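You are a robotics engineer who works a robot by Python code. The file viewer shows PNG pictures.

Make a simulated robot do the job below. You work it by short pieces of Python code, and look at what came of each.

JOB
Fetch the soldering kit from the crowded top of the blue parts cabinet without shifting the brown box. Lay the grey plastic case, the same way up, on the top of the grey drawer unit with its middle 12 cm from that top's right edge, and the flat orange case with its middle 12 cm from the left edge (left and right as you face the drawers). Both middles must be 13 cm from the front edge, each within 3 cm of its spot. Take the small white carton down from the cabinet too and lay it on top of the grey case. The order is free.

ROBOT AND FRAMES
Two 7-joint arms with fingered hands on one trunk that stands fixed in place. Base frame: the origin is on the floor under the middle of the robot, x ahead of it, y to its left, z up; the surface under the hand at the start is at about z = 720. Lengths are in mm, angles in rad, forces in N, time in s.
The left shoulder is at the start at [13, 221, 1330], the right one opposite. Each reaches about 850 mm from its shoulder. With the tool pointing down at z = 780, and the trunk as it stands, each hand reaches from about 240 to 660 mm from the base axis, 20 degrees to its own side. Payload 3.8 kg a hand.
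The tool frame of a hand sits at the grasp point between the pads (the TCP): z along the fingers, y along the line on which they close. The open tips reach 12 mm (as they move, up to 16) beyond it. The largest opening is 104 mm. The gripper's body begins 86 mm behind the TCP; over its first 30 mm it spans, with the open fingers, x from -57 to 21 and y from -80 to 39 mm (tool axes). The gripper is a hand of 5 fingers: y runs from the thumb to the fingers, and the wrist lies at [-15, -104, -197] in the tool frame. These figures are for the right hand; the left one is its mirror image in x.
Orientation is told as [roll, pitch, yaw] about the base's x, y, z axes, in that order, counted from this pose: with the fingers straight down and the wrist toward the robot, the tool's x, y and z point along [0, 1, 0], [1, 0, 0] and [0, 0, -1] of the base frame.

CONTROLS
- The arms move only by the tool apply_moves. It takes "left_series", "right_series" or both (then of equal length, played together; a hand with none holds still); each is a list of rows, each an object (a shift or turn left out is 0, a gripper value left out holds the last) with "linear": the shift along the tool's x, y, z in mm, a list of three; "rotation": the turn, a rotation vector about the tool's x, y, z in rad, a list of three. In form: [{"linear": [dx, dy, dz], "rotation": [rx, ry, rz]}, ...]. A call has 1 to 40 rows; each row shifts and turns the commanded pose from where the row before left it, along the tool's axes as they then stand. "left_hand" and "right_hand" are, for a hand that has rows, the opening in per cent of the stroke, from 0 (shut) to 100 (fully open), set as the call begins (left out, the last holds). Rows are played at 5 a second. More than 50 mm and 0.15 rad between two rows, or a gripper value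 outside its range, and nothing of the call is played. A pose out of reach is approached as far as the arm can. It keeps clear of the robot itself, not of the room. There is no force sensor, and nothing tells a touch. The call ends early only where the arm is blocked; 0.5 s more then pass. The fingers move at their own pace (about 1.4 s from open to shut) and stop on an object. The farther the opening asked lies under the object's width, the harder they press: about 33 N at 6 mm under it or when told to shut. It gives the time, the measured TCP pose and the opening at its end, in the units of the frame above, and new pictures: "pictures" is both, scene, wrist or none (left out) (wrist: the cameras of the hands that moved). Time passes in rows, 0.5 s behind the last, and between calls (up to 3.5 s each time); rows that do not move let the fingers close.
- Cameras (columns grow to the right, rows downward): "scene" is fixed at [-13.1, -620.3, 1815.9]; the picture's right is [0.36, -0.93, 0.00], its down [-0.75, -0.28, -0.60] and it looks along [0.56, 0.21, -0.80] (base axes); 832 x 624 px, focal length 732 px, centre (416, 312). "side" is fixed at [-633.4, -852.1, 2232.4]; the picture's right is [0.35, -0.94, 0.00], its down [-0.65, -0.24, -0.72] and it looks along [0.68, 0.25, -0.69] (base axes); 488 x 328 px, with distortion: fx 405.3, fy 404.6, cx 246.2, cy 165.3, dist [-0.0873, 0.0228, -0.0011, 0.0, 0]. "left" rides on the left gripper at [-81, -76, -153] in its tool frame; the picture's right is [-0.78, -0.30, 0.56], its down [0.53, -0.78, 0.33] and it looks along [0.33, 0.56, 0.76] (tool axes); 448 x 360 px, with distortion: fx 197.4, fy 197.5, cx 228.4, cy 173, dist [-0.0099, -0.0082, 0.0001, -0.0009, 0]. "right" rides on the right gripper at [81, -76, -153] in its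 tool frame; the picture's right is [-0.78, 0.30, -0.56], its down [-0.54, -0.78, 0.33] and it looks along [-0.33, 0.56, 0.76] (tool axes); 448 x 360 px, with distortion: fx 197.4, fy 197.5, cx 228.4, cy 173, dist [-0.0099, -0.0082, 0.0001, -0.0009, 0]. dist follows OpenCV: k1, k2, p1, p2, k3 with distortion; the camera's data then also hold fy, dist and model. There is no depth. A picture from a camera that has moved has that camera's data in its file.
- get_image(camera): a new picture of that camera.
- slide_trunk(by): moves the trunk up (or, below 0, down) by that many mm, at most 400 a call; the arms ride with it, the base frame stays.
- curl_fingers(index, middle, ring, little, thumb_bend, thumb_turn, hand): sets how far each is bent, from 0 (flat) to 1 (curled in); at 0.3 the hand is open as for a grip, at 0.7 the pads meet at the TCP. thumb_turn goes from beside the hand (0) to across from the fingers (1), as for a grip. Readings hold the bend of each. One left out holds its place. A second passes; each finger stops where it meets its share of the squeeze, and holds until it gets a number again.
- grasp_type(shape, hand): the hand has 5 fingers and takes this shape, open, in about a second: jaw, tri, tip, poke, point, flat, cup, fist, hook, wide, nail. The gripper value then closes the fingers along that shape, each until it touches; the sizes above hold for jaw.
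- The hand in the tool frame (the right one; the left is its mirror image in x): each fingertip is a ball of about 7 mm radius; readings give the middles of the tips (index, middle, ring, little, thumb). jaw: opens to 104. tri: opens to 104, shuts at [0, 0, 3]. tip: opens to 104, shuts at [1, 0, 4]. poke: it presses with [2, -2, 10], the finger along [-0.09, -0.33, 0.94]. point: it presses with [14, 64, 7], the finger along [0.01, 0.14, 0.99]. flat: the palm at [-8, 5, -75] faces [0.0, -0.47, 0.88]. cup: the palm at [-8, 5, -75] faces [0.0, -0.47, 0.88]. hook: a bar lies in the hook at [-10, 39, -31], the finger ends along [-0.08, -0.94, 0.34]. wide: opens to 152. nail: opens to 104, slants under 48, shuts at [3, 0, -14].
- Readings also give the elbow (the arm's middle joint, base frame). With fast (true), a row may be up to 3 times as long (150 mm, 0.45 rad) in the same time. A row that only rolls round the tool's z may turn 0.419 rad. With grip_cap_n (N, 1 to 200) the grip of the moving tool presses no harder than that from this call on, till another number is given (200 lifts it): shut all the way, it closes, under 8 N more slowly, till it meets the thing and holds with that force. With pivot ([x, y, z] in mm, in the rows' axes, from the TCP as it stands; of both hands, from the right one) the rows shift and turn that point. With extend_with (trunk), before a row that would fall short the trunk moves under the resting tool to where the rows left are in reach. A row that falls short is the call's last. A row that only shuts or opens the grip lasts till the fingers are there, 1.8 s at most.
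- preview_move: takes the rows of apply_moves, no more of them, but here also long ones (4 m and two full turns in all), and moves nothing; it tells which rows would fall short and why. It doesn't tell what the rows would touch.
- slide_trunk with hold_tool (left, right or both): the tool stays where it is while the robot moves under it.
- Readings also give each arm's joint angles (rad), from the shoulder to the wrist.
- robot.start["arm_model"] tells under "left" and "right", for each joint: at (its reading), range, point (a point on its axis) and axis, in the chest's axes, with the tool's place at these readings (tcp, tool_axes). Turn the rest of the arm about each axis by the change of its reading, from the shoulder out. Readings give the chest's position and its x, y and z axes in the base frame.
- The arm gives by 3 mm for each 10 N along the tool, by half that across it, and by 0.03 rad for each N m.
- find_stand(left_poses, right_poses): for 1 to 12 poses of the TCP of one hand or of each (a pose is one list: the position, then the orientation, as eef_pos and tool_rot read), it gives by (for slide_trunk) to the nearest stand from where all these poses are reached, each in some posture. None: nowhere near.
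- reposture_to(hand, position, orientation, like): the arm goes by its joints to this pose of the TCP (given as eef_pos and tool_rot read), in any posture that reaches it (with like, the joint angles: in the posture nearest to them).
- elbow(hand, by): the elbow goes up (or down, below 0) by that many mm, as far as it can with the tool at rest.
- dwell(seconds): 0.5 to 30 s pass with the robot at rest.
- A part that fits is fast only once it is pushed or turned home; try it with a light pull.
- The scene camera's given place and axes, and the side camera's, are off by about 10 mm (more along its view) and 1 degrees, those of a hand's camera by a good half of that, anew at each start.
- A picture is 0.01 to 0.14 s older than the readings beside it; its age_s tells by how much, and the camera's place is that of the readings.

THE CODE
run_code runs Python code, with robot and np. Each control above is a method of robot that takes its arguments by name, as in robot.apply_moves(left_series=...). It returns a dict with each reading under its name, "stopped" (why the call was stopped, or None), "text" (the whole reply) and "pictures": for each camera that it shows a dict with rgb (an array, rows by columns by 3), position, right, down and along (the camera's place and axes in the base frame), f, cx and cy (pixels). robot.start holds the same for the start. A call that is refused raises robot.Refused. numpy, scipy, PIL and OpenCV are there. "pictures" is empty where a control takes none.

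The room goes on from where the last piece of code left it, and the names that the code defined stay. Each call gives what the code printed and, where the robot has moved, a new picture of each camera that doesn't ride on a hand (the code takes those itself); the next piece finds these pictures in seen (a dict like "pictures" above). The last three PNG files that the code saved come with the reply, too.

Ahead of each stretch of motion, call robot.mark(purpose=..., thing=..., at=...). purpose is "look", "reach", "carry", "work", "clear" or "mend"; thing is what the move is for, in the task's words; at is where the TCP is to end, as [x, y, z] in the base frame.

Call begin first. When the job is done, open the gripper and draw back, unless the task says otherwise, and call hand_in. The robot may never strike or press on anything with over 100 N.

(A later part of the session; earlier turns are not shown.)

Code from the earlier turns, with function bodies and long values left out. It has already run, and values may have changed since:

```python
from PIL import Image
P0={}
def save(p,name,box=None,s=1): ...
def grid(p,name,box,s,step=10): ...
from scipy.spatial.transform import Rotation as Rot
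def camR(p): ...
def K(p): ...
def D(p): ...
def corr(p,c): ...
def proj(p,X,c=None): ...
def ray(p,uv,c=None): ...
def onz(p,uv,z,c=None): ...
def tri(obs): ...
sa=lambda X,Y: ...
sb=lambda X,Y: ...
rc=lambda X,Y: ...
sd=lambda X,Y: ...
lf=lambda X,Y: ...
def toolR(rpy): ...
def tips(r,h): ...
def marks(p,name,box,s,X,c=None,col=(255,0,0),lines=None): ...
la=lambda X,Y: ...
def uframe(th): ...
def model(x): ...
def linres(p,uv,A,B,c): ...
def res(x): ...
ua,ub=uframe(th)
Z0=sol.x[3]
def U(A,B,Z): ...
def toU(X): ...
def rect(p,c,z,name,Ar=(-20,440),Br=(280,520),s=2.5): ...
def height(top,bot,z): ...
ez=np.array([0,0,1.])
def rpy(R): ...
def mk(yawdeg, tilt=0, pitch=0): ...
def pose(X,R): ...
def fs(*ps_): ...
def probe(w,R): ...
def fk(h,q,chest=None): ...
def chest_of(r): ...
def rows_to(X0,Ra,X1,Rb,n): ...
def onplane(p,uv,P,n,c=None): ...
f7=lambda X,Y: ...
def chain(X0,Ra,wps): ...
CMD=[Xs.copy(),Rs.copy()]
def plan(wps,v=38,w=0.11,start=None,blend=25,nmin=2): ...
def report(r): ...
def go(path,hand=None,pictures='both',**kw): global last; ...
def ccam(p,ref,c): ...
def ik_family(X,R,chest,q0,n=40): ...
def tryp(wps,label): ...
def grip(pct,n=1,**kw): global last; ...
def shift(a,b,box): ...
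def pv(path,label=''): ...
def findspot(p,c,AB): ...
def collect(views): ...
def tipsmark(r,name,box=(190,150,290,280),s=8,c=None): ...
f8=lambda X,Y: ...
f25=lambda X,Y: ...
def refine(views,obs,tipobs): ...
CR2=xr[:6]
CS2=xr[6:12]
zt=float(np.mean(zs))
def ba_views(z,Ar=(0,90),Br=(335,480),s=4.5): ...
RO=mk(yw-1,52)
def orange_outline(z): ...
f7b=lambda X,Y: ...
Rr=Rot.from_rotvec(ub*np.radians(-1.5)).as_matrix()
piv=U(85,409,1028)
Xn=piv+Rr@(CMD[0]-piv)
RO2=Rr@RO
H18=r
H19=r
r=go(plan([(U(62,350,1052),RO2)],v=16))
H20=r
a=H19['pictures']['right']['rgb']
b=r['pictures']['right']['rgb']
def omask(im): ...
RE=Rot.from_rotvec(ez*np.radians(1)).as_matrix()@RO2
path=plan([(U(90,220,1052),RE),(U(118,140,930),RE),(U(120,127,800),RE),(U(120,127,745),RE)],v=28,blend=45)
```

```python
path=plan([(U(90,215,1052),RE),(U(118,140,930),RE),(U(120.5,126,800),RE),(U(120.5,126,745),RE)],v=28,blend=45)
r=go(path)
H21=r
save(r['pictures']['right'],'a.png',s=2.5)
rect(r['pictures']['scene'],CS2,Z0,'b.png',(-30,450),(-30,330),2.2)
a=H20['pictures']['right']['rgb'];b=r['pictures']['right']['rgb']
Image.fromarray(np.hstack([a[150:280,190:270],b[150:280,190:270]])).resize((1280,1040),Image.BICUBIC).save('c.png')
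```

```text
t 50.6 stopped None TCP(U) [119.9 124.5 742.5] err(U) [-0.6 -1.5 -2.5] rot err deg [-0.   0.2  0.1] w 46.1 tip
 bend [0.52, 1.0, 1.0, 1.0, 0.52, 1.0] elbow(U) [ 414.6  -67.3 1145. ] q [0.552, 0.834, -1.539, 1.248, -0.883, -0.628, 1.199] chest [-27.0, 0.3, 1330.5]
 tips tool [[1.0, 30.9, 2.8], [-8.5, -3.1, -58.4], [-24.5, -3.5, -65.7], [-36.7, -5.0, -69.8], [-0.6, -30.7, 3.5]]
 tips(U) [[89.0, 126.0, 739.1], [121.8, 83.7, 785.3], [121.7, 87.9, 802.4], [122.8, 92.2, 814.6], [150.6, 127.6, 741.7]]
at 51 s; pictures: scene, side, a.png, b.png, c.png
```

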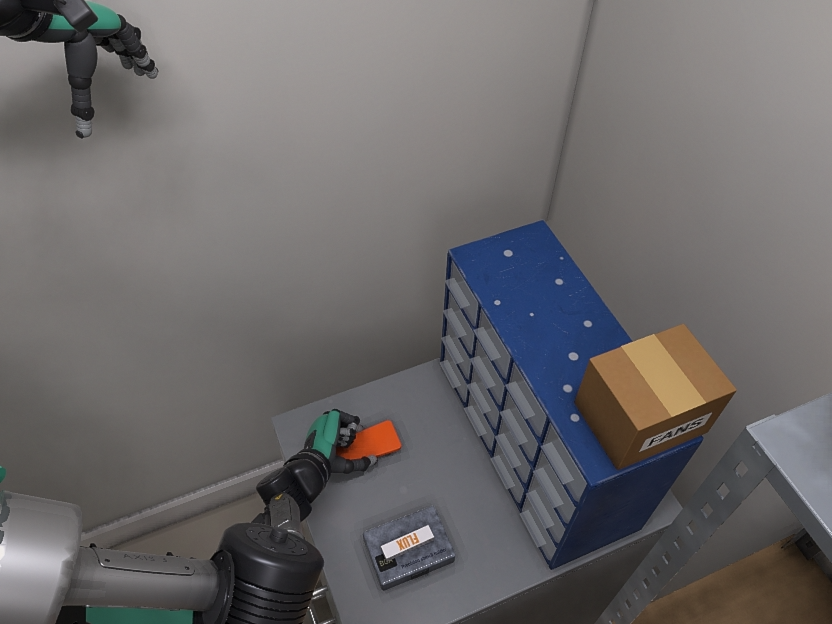

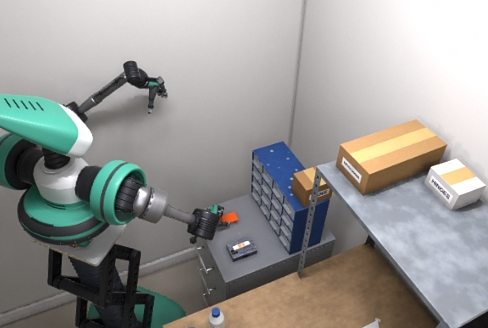

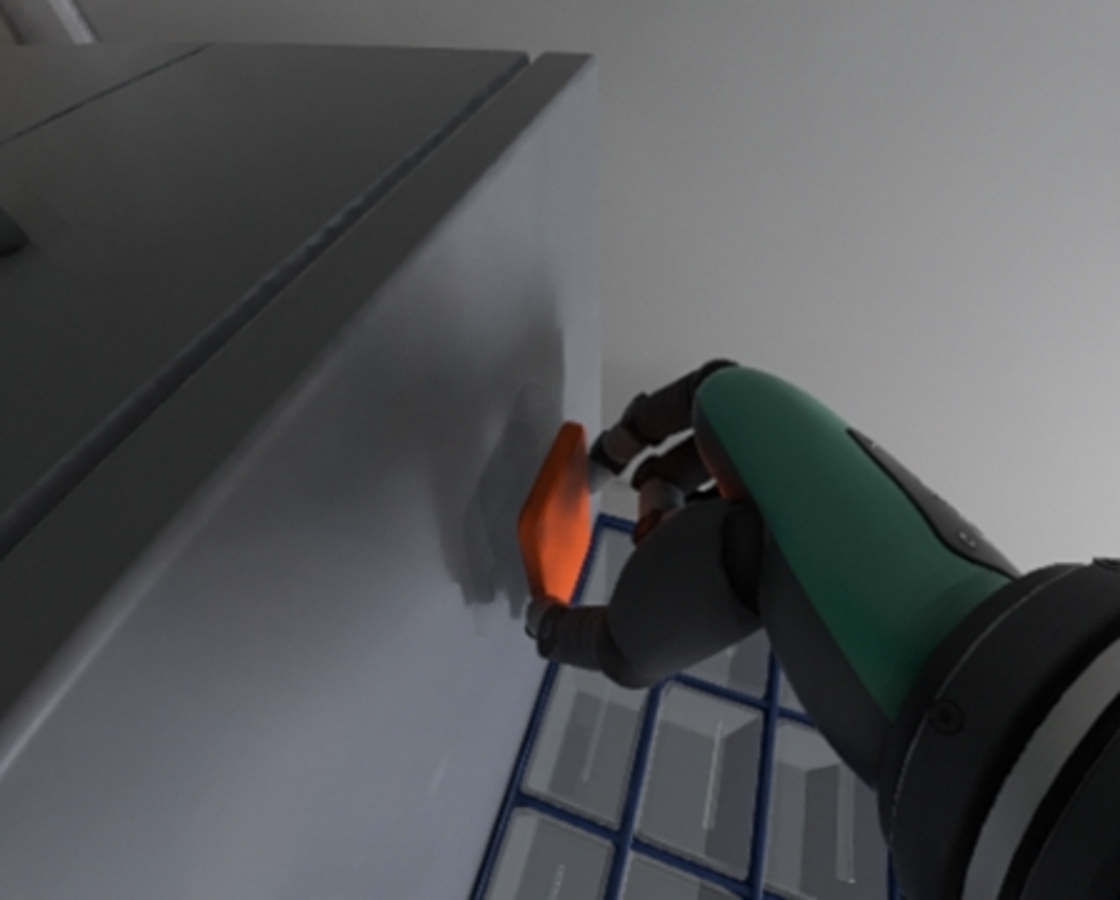

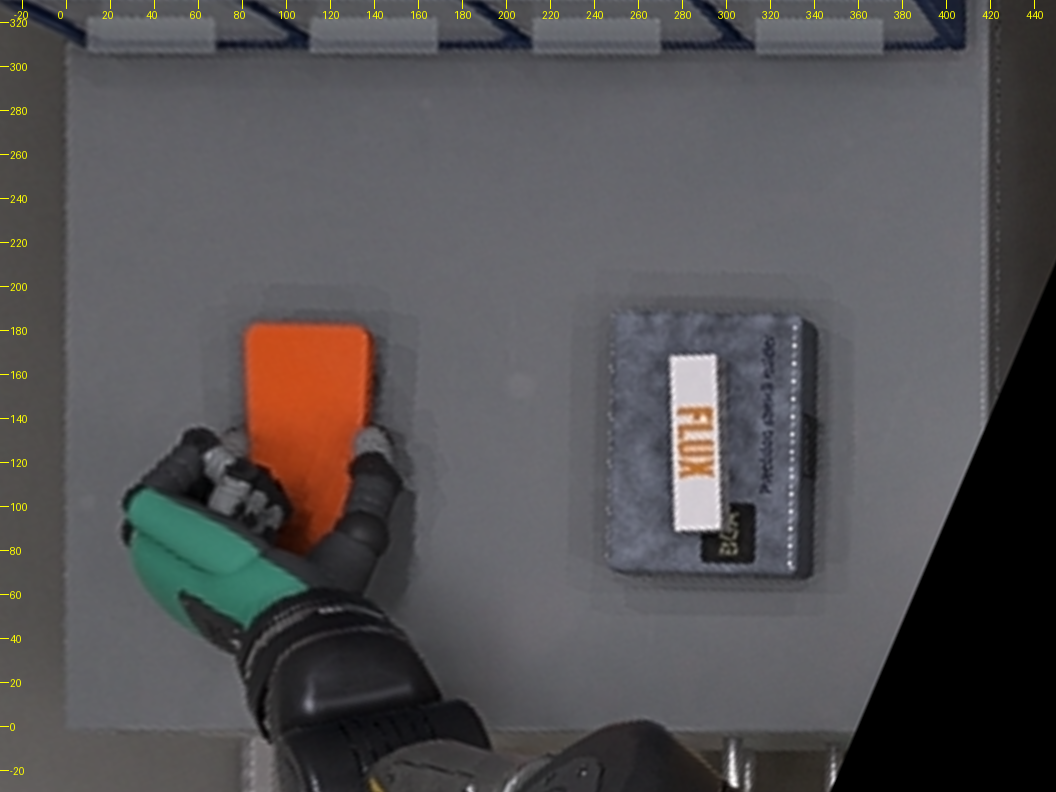

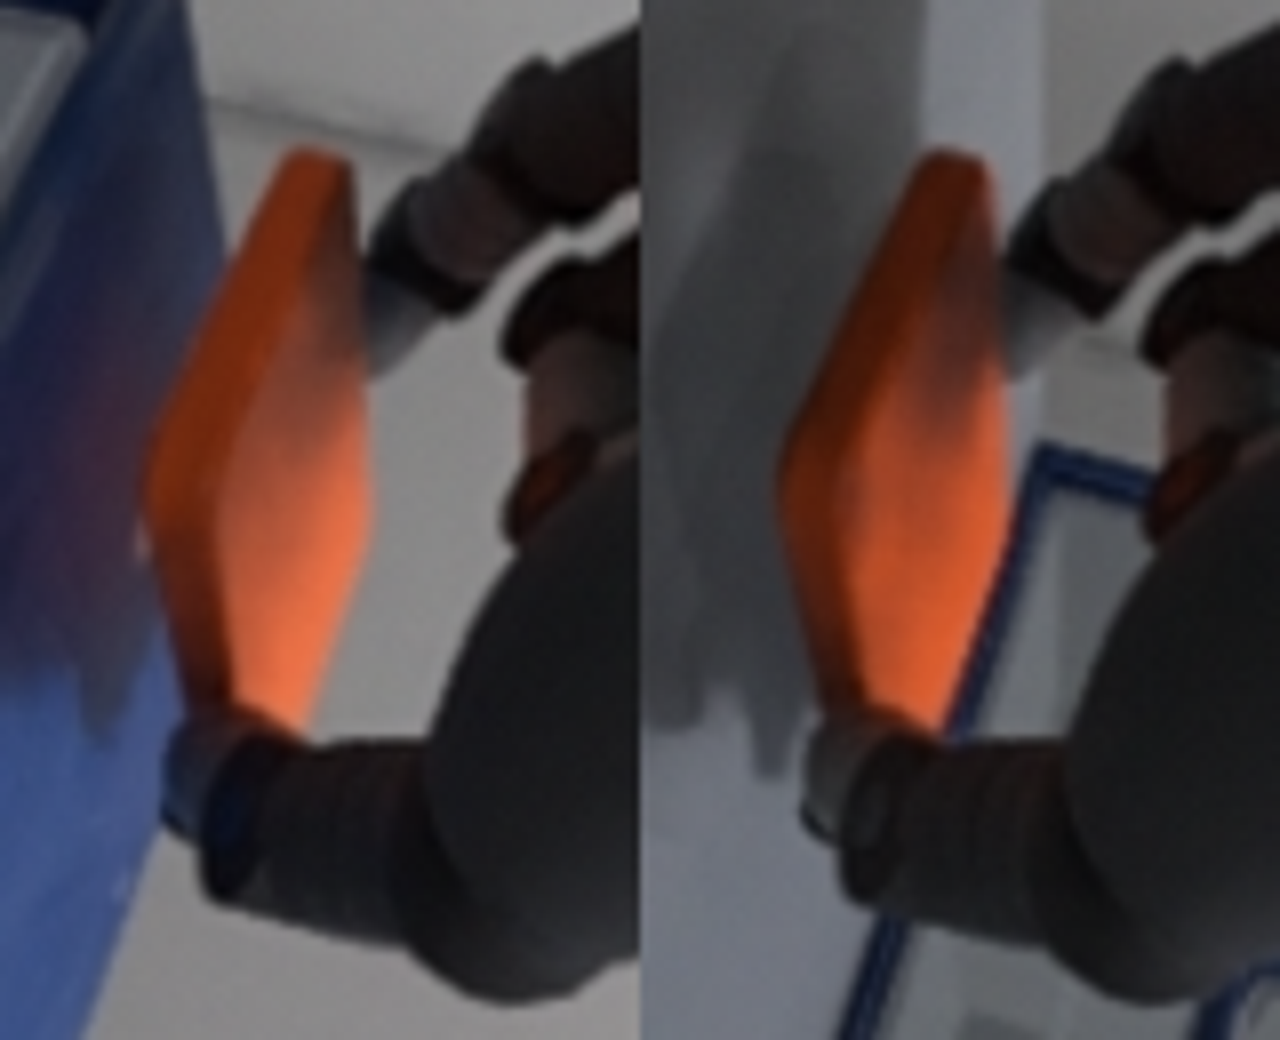

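```python
r=go(plan([(U(121,127,730),RE)],v=6))
H22=r
a=H21['pictures']['right']['rgb'];b=r['pictures']['right']['rgb']
Image.fromarray(np.hstack([a[150:280,190:270],b[150:280,190:270]])).resize((1280,1040),Image.BICUBIC).save('c.png')
```

```text
t 51.7 stopped None TCP(U) [120.6 127.2 730.9] err(U) [-0.4  0.2  0.9] rot err deg [0.  0.1 0.1] w 44.7 tip
 bend [0.52, 1.0, 1.0, 1.0, 0.53, 1.0] elbow(U) [ 405.7  -74.4 1133.8] q [0.538, 0.787, -1.536, 1.162, -0.944, -0.613, 1.262] chest [-27.1, 0.5, 1330.6]
 tips tool [[0.5, 30.0, 4.2], [-8.5, -3.1, -58.4], [-24.5, -3.5, -65.7], [-36.7, -5.0, -69.8], [-1.5, -31.3, 3.0]]
 tips(U) [[90.7, 130.2, 727.1], [122.7, 86.5, 773.6], [122.6, 90.6, 790.7], [123.8, 94.9, 802.9], [152.0, 130.6, 731.1]]
at 52 s; pictures: scene, side, c.png
```

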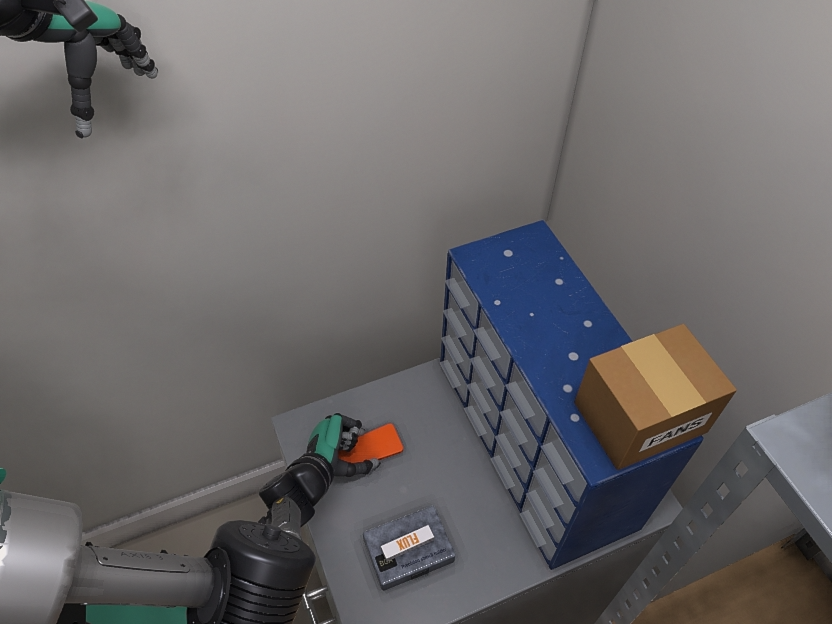

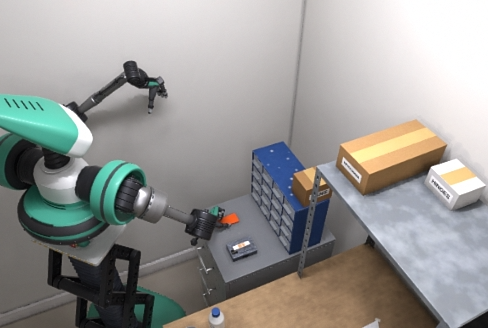

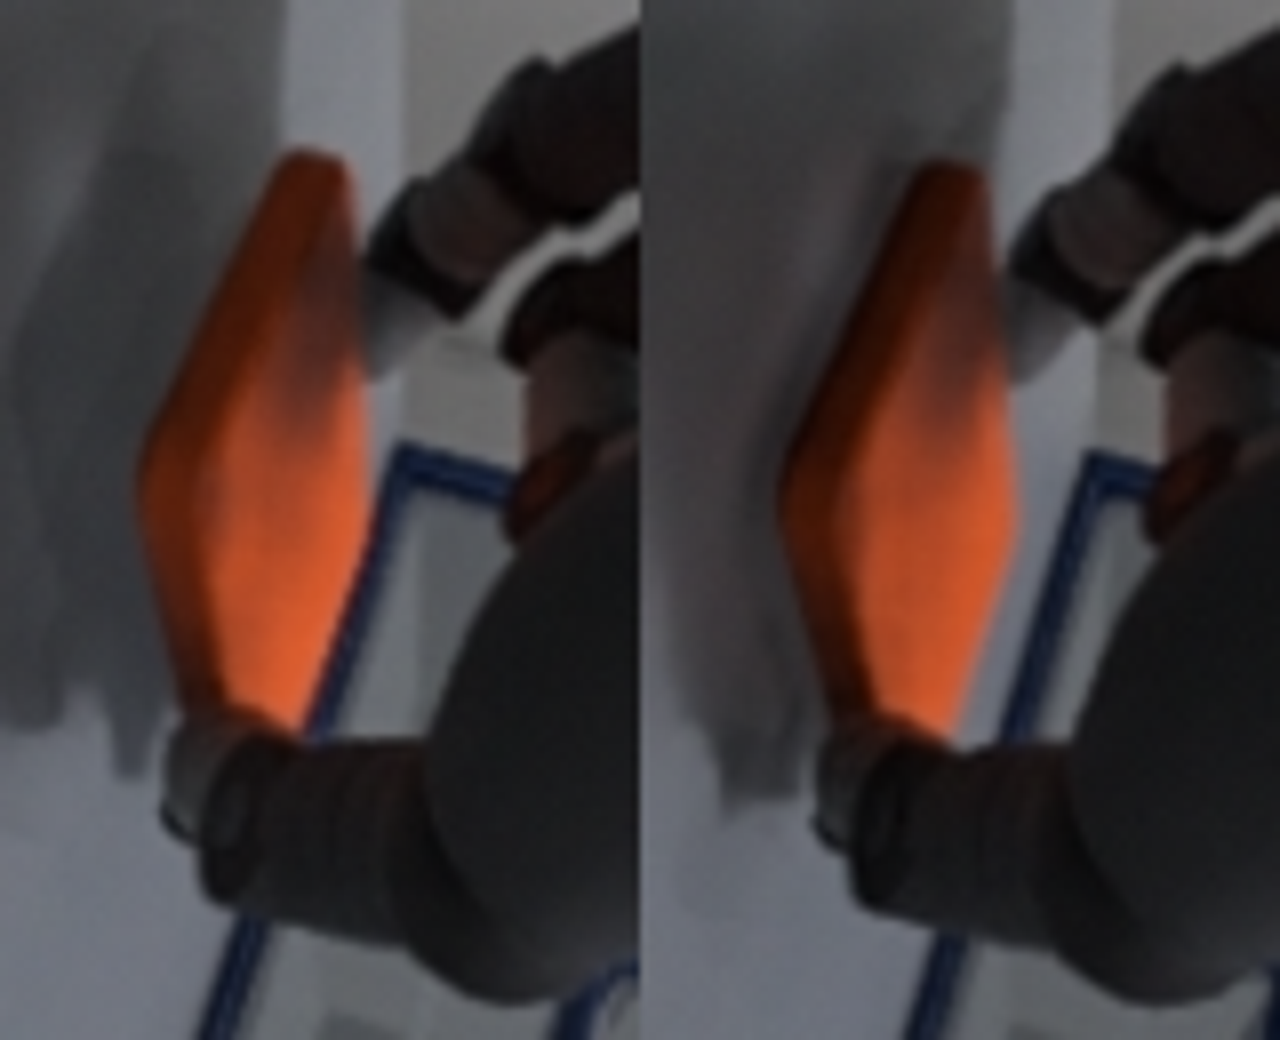

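```python
robot.mark(purpose='clear',thing='flat orange case',at=U(120,70,900).tolist())
r=go([(U(121,127,731.5),RE)]*4,hand=75)
r=go(plan([(U(121,122,775),RE),(U(120,70,900),RE)],v=30,blend=25),hand=100)
H23=r
SF=robot.get_image(camera='scene')['pictures']['scene']
rect(SF,CS2,Z0,'a.png',(-30,450),(-30,330),2.2)
i1=rect(SF,CS2,Z0+7,None,(60,200),(40,220),4);i2=rect(SF,CS2,zt,None,(230,370),(40,220),4)
Image.fromarray(np.hstack([np.array(i1),np.array(i2)])).save('b.png')
print('box shift px',shift(P0['scene']['rgb'],SF['rgb'],(600,370,745,475)))
save(r['pictures']['right'],'c.png',s=2.5)
```

```text
t 53.0 stopped None TCP(U) [120.9 125.2 730.8] err(U) [-0.1 -1.8 -0.7] rot err deg [-0.1  0.2  0.2] w 76.3 tip
 bend [0.4, 0.95, 0.97, 0.98, 0.41, 1.0] elbow(U) [ 403.8  -73.2 1135.5] q [0.539, 0.789, -1.536, 1.169, -0.935, -0.614, 1.251] chest [-26.9, 0.4, 1330.5]
 tips tool [[-0.6, 45.8, 3.9], [-8.1, -3.1, -49.7], [-24.5, -7.5, -57.9], [-36.5, -7.7, -64.4], [0.3, -46.9, 2.7]]
 tips(U) [[75.2, 128.6, 727.5], [123.0, 91.1, 767.9], [126.9, 94.8, 786.0], [126.6, 97.1, 799.5], [167.9, 127.3, 730.3]]
t 55.2 stopped None TCP(U) [120.5  68.1 897.9] err(U) [ 0.5 -1.9 -2.1] rot err deg [-0.1  0.2  0.2] w 91.8 tip
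 bend [0.31, 0.93, 0.95, 0.96, 0.33, 0.97] elbow(U) [ 488.5  -43.1 1226.3] q [0.644, 1.215, -1.511, 2.004, -0.463, -0.862, 0.731] chest [-26.9, 0.4, 1330.6]
 tips tool [[0.8, 58.2, 1.7], [-7.7, -4.1, -46.3], [-25.4, -6.4, -56.1], [-36.2, -8.5, -62.6], [-0.7, -59.7, 2.2]]
 tips(U) [[62.4, 68.8, 894.5], [123.6, 36.4, 932.6], [125.3, 39.6, 952.7], [127.0, 41.2, 965.2], [180.2, 70.4, 898.9]]
box shift px (1.0, [0.01, -0.02])
at 56 s; pictures: scene, side, a.png, b.png, c.png
```

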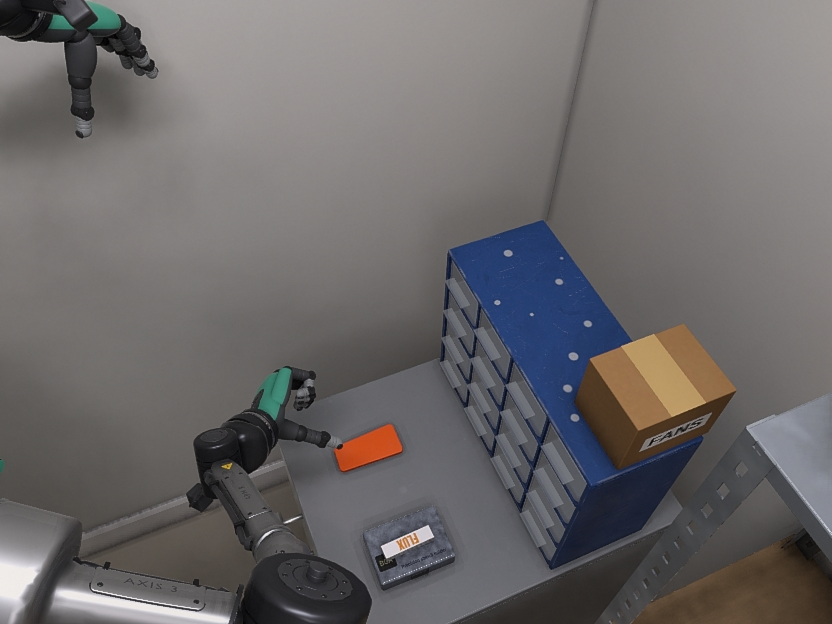

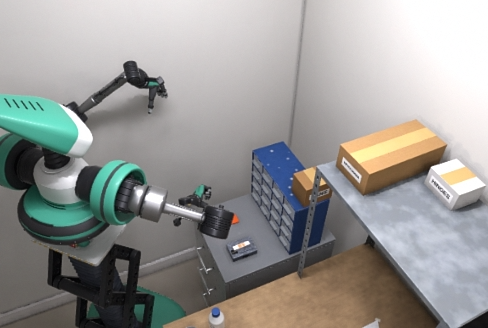

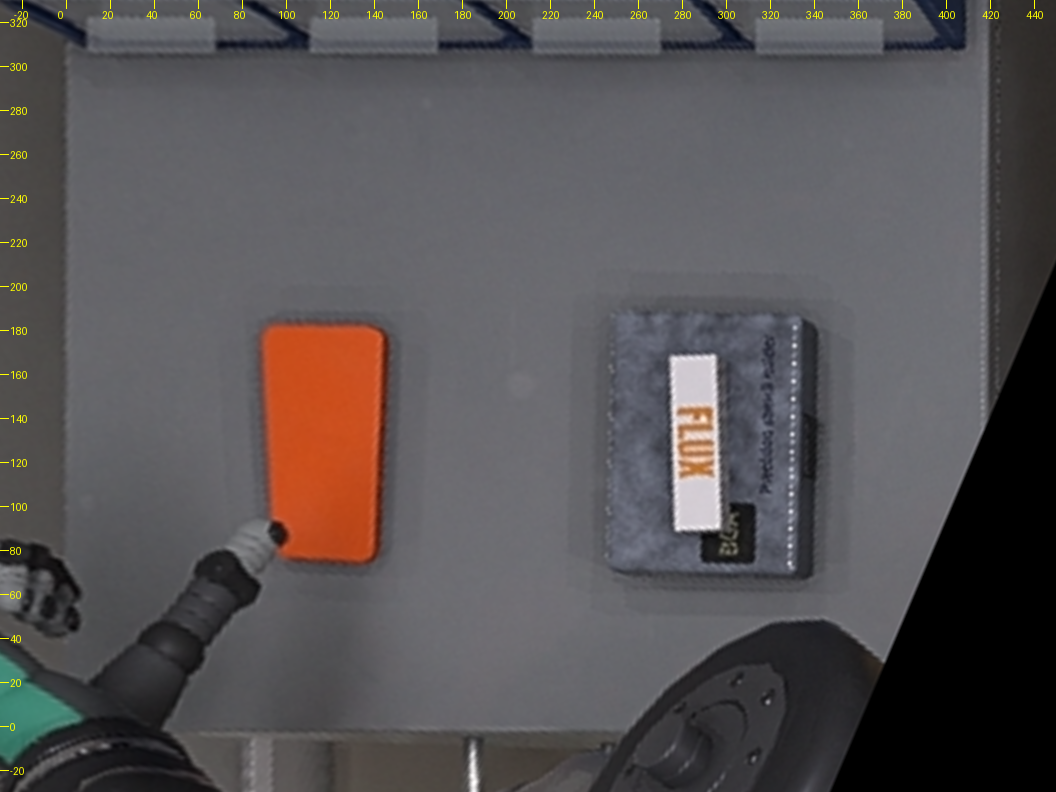

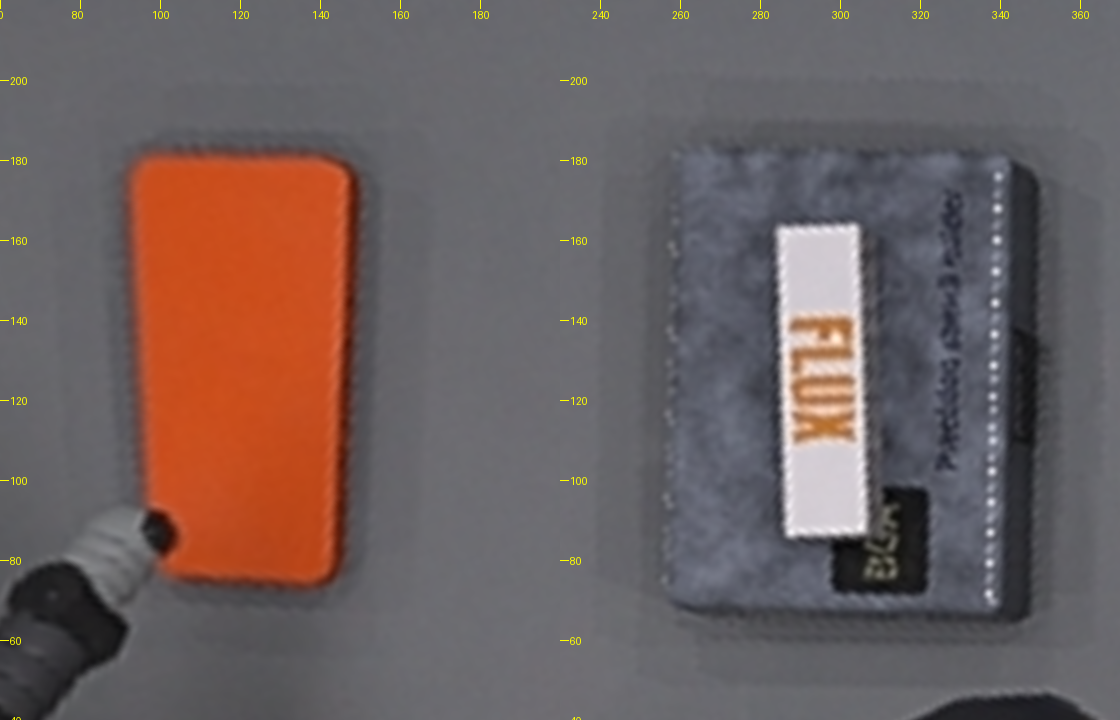

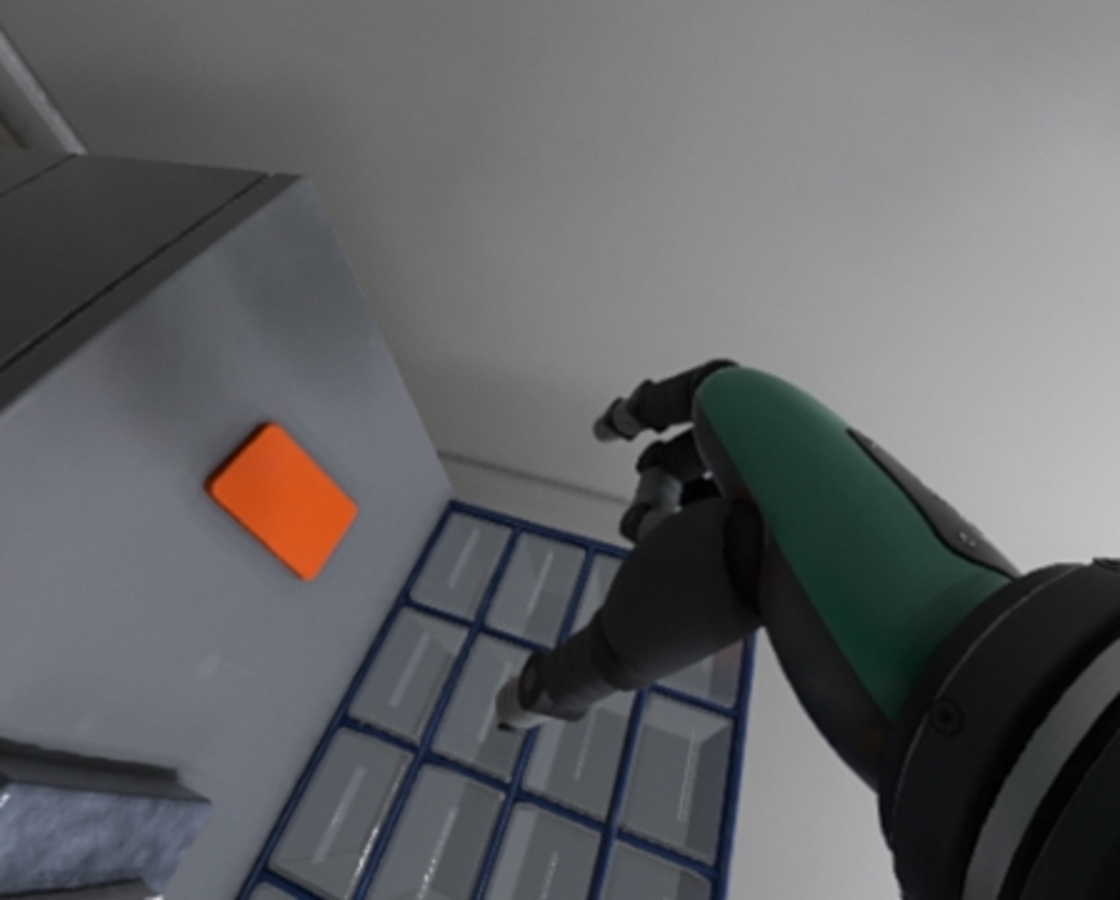

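Request:
hand_in()

```text
Handed in.
```

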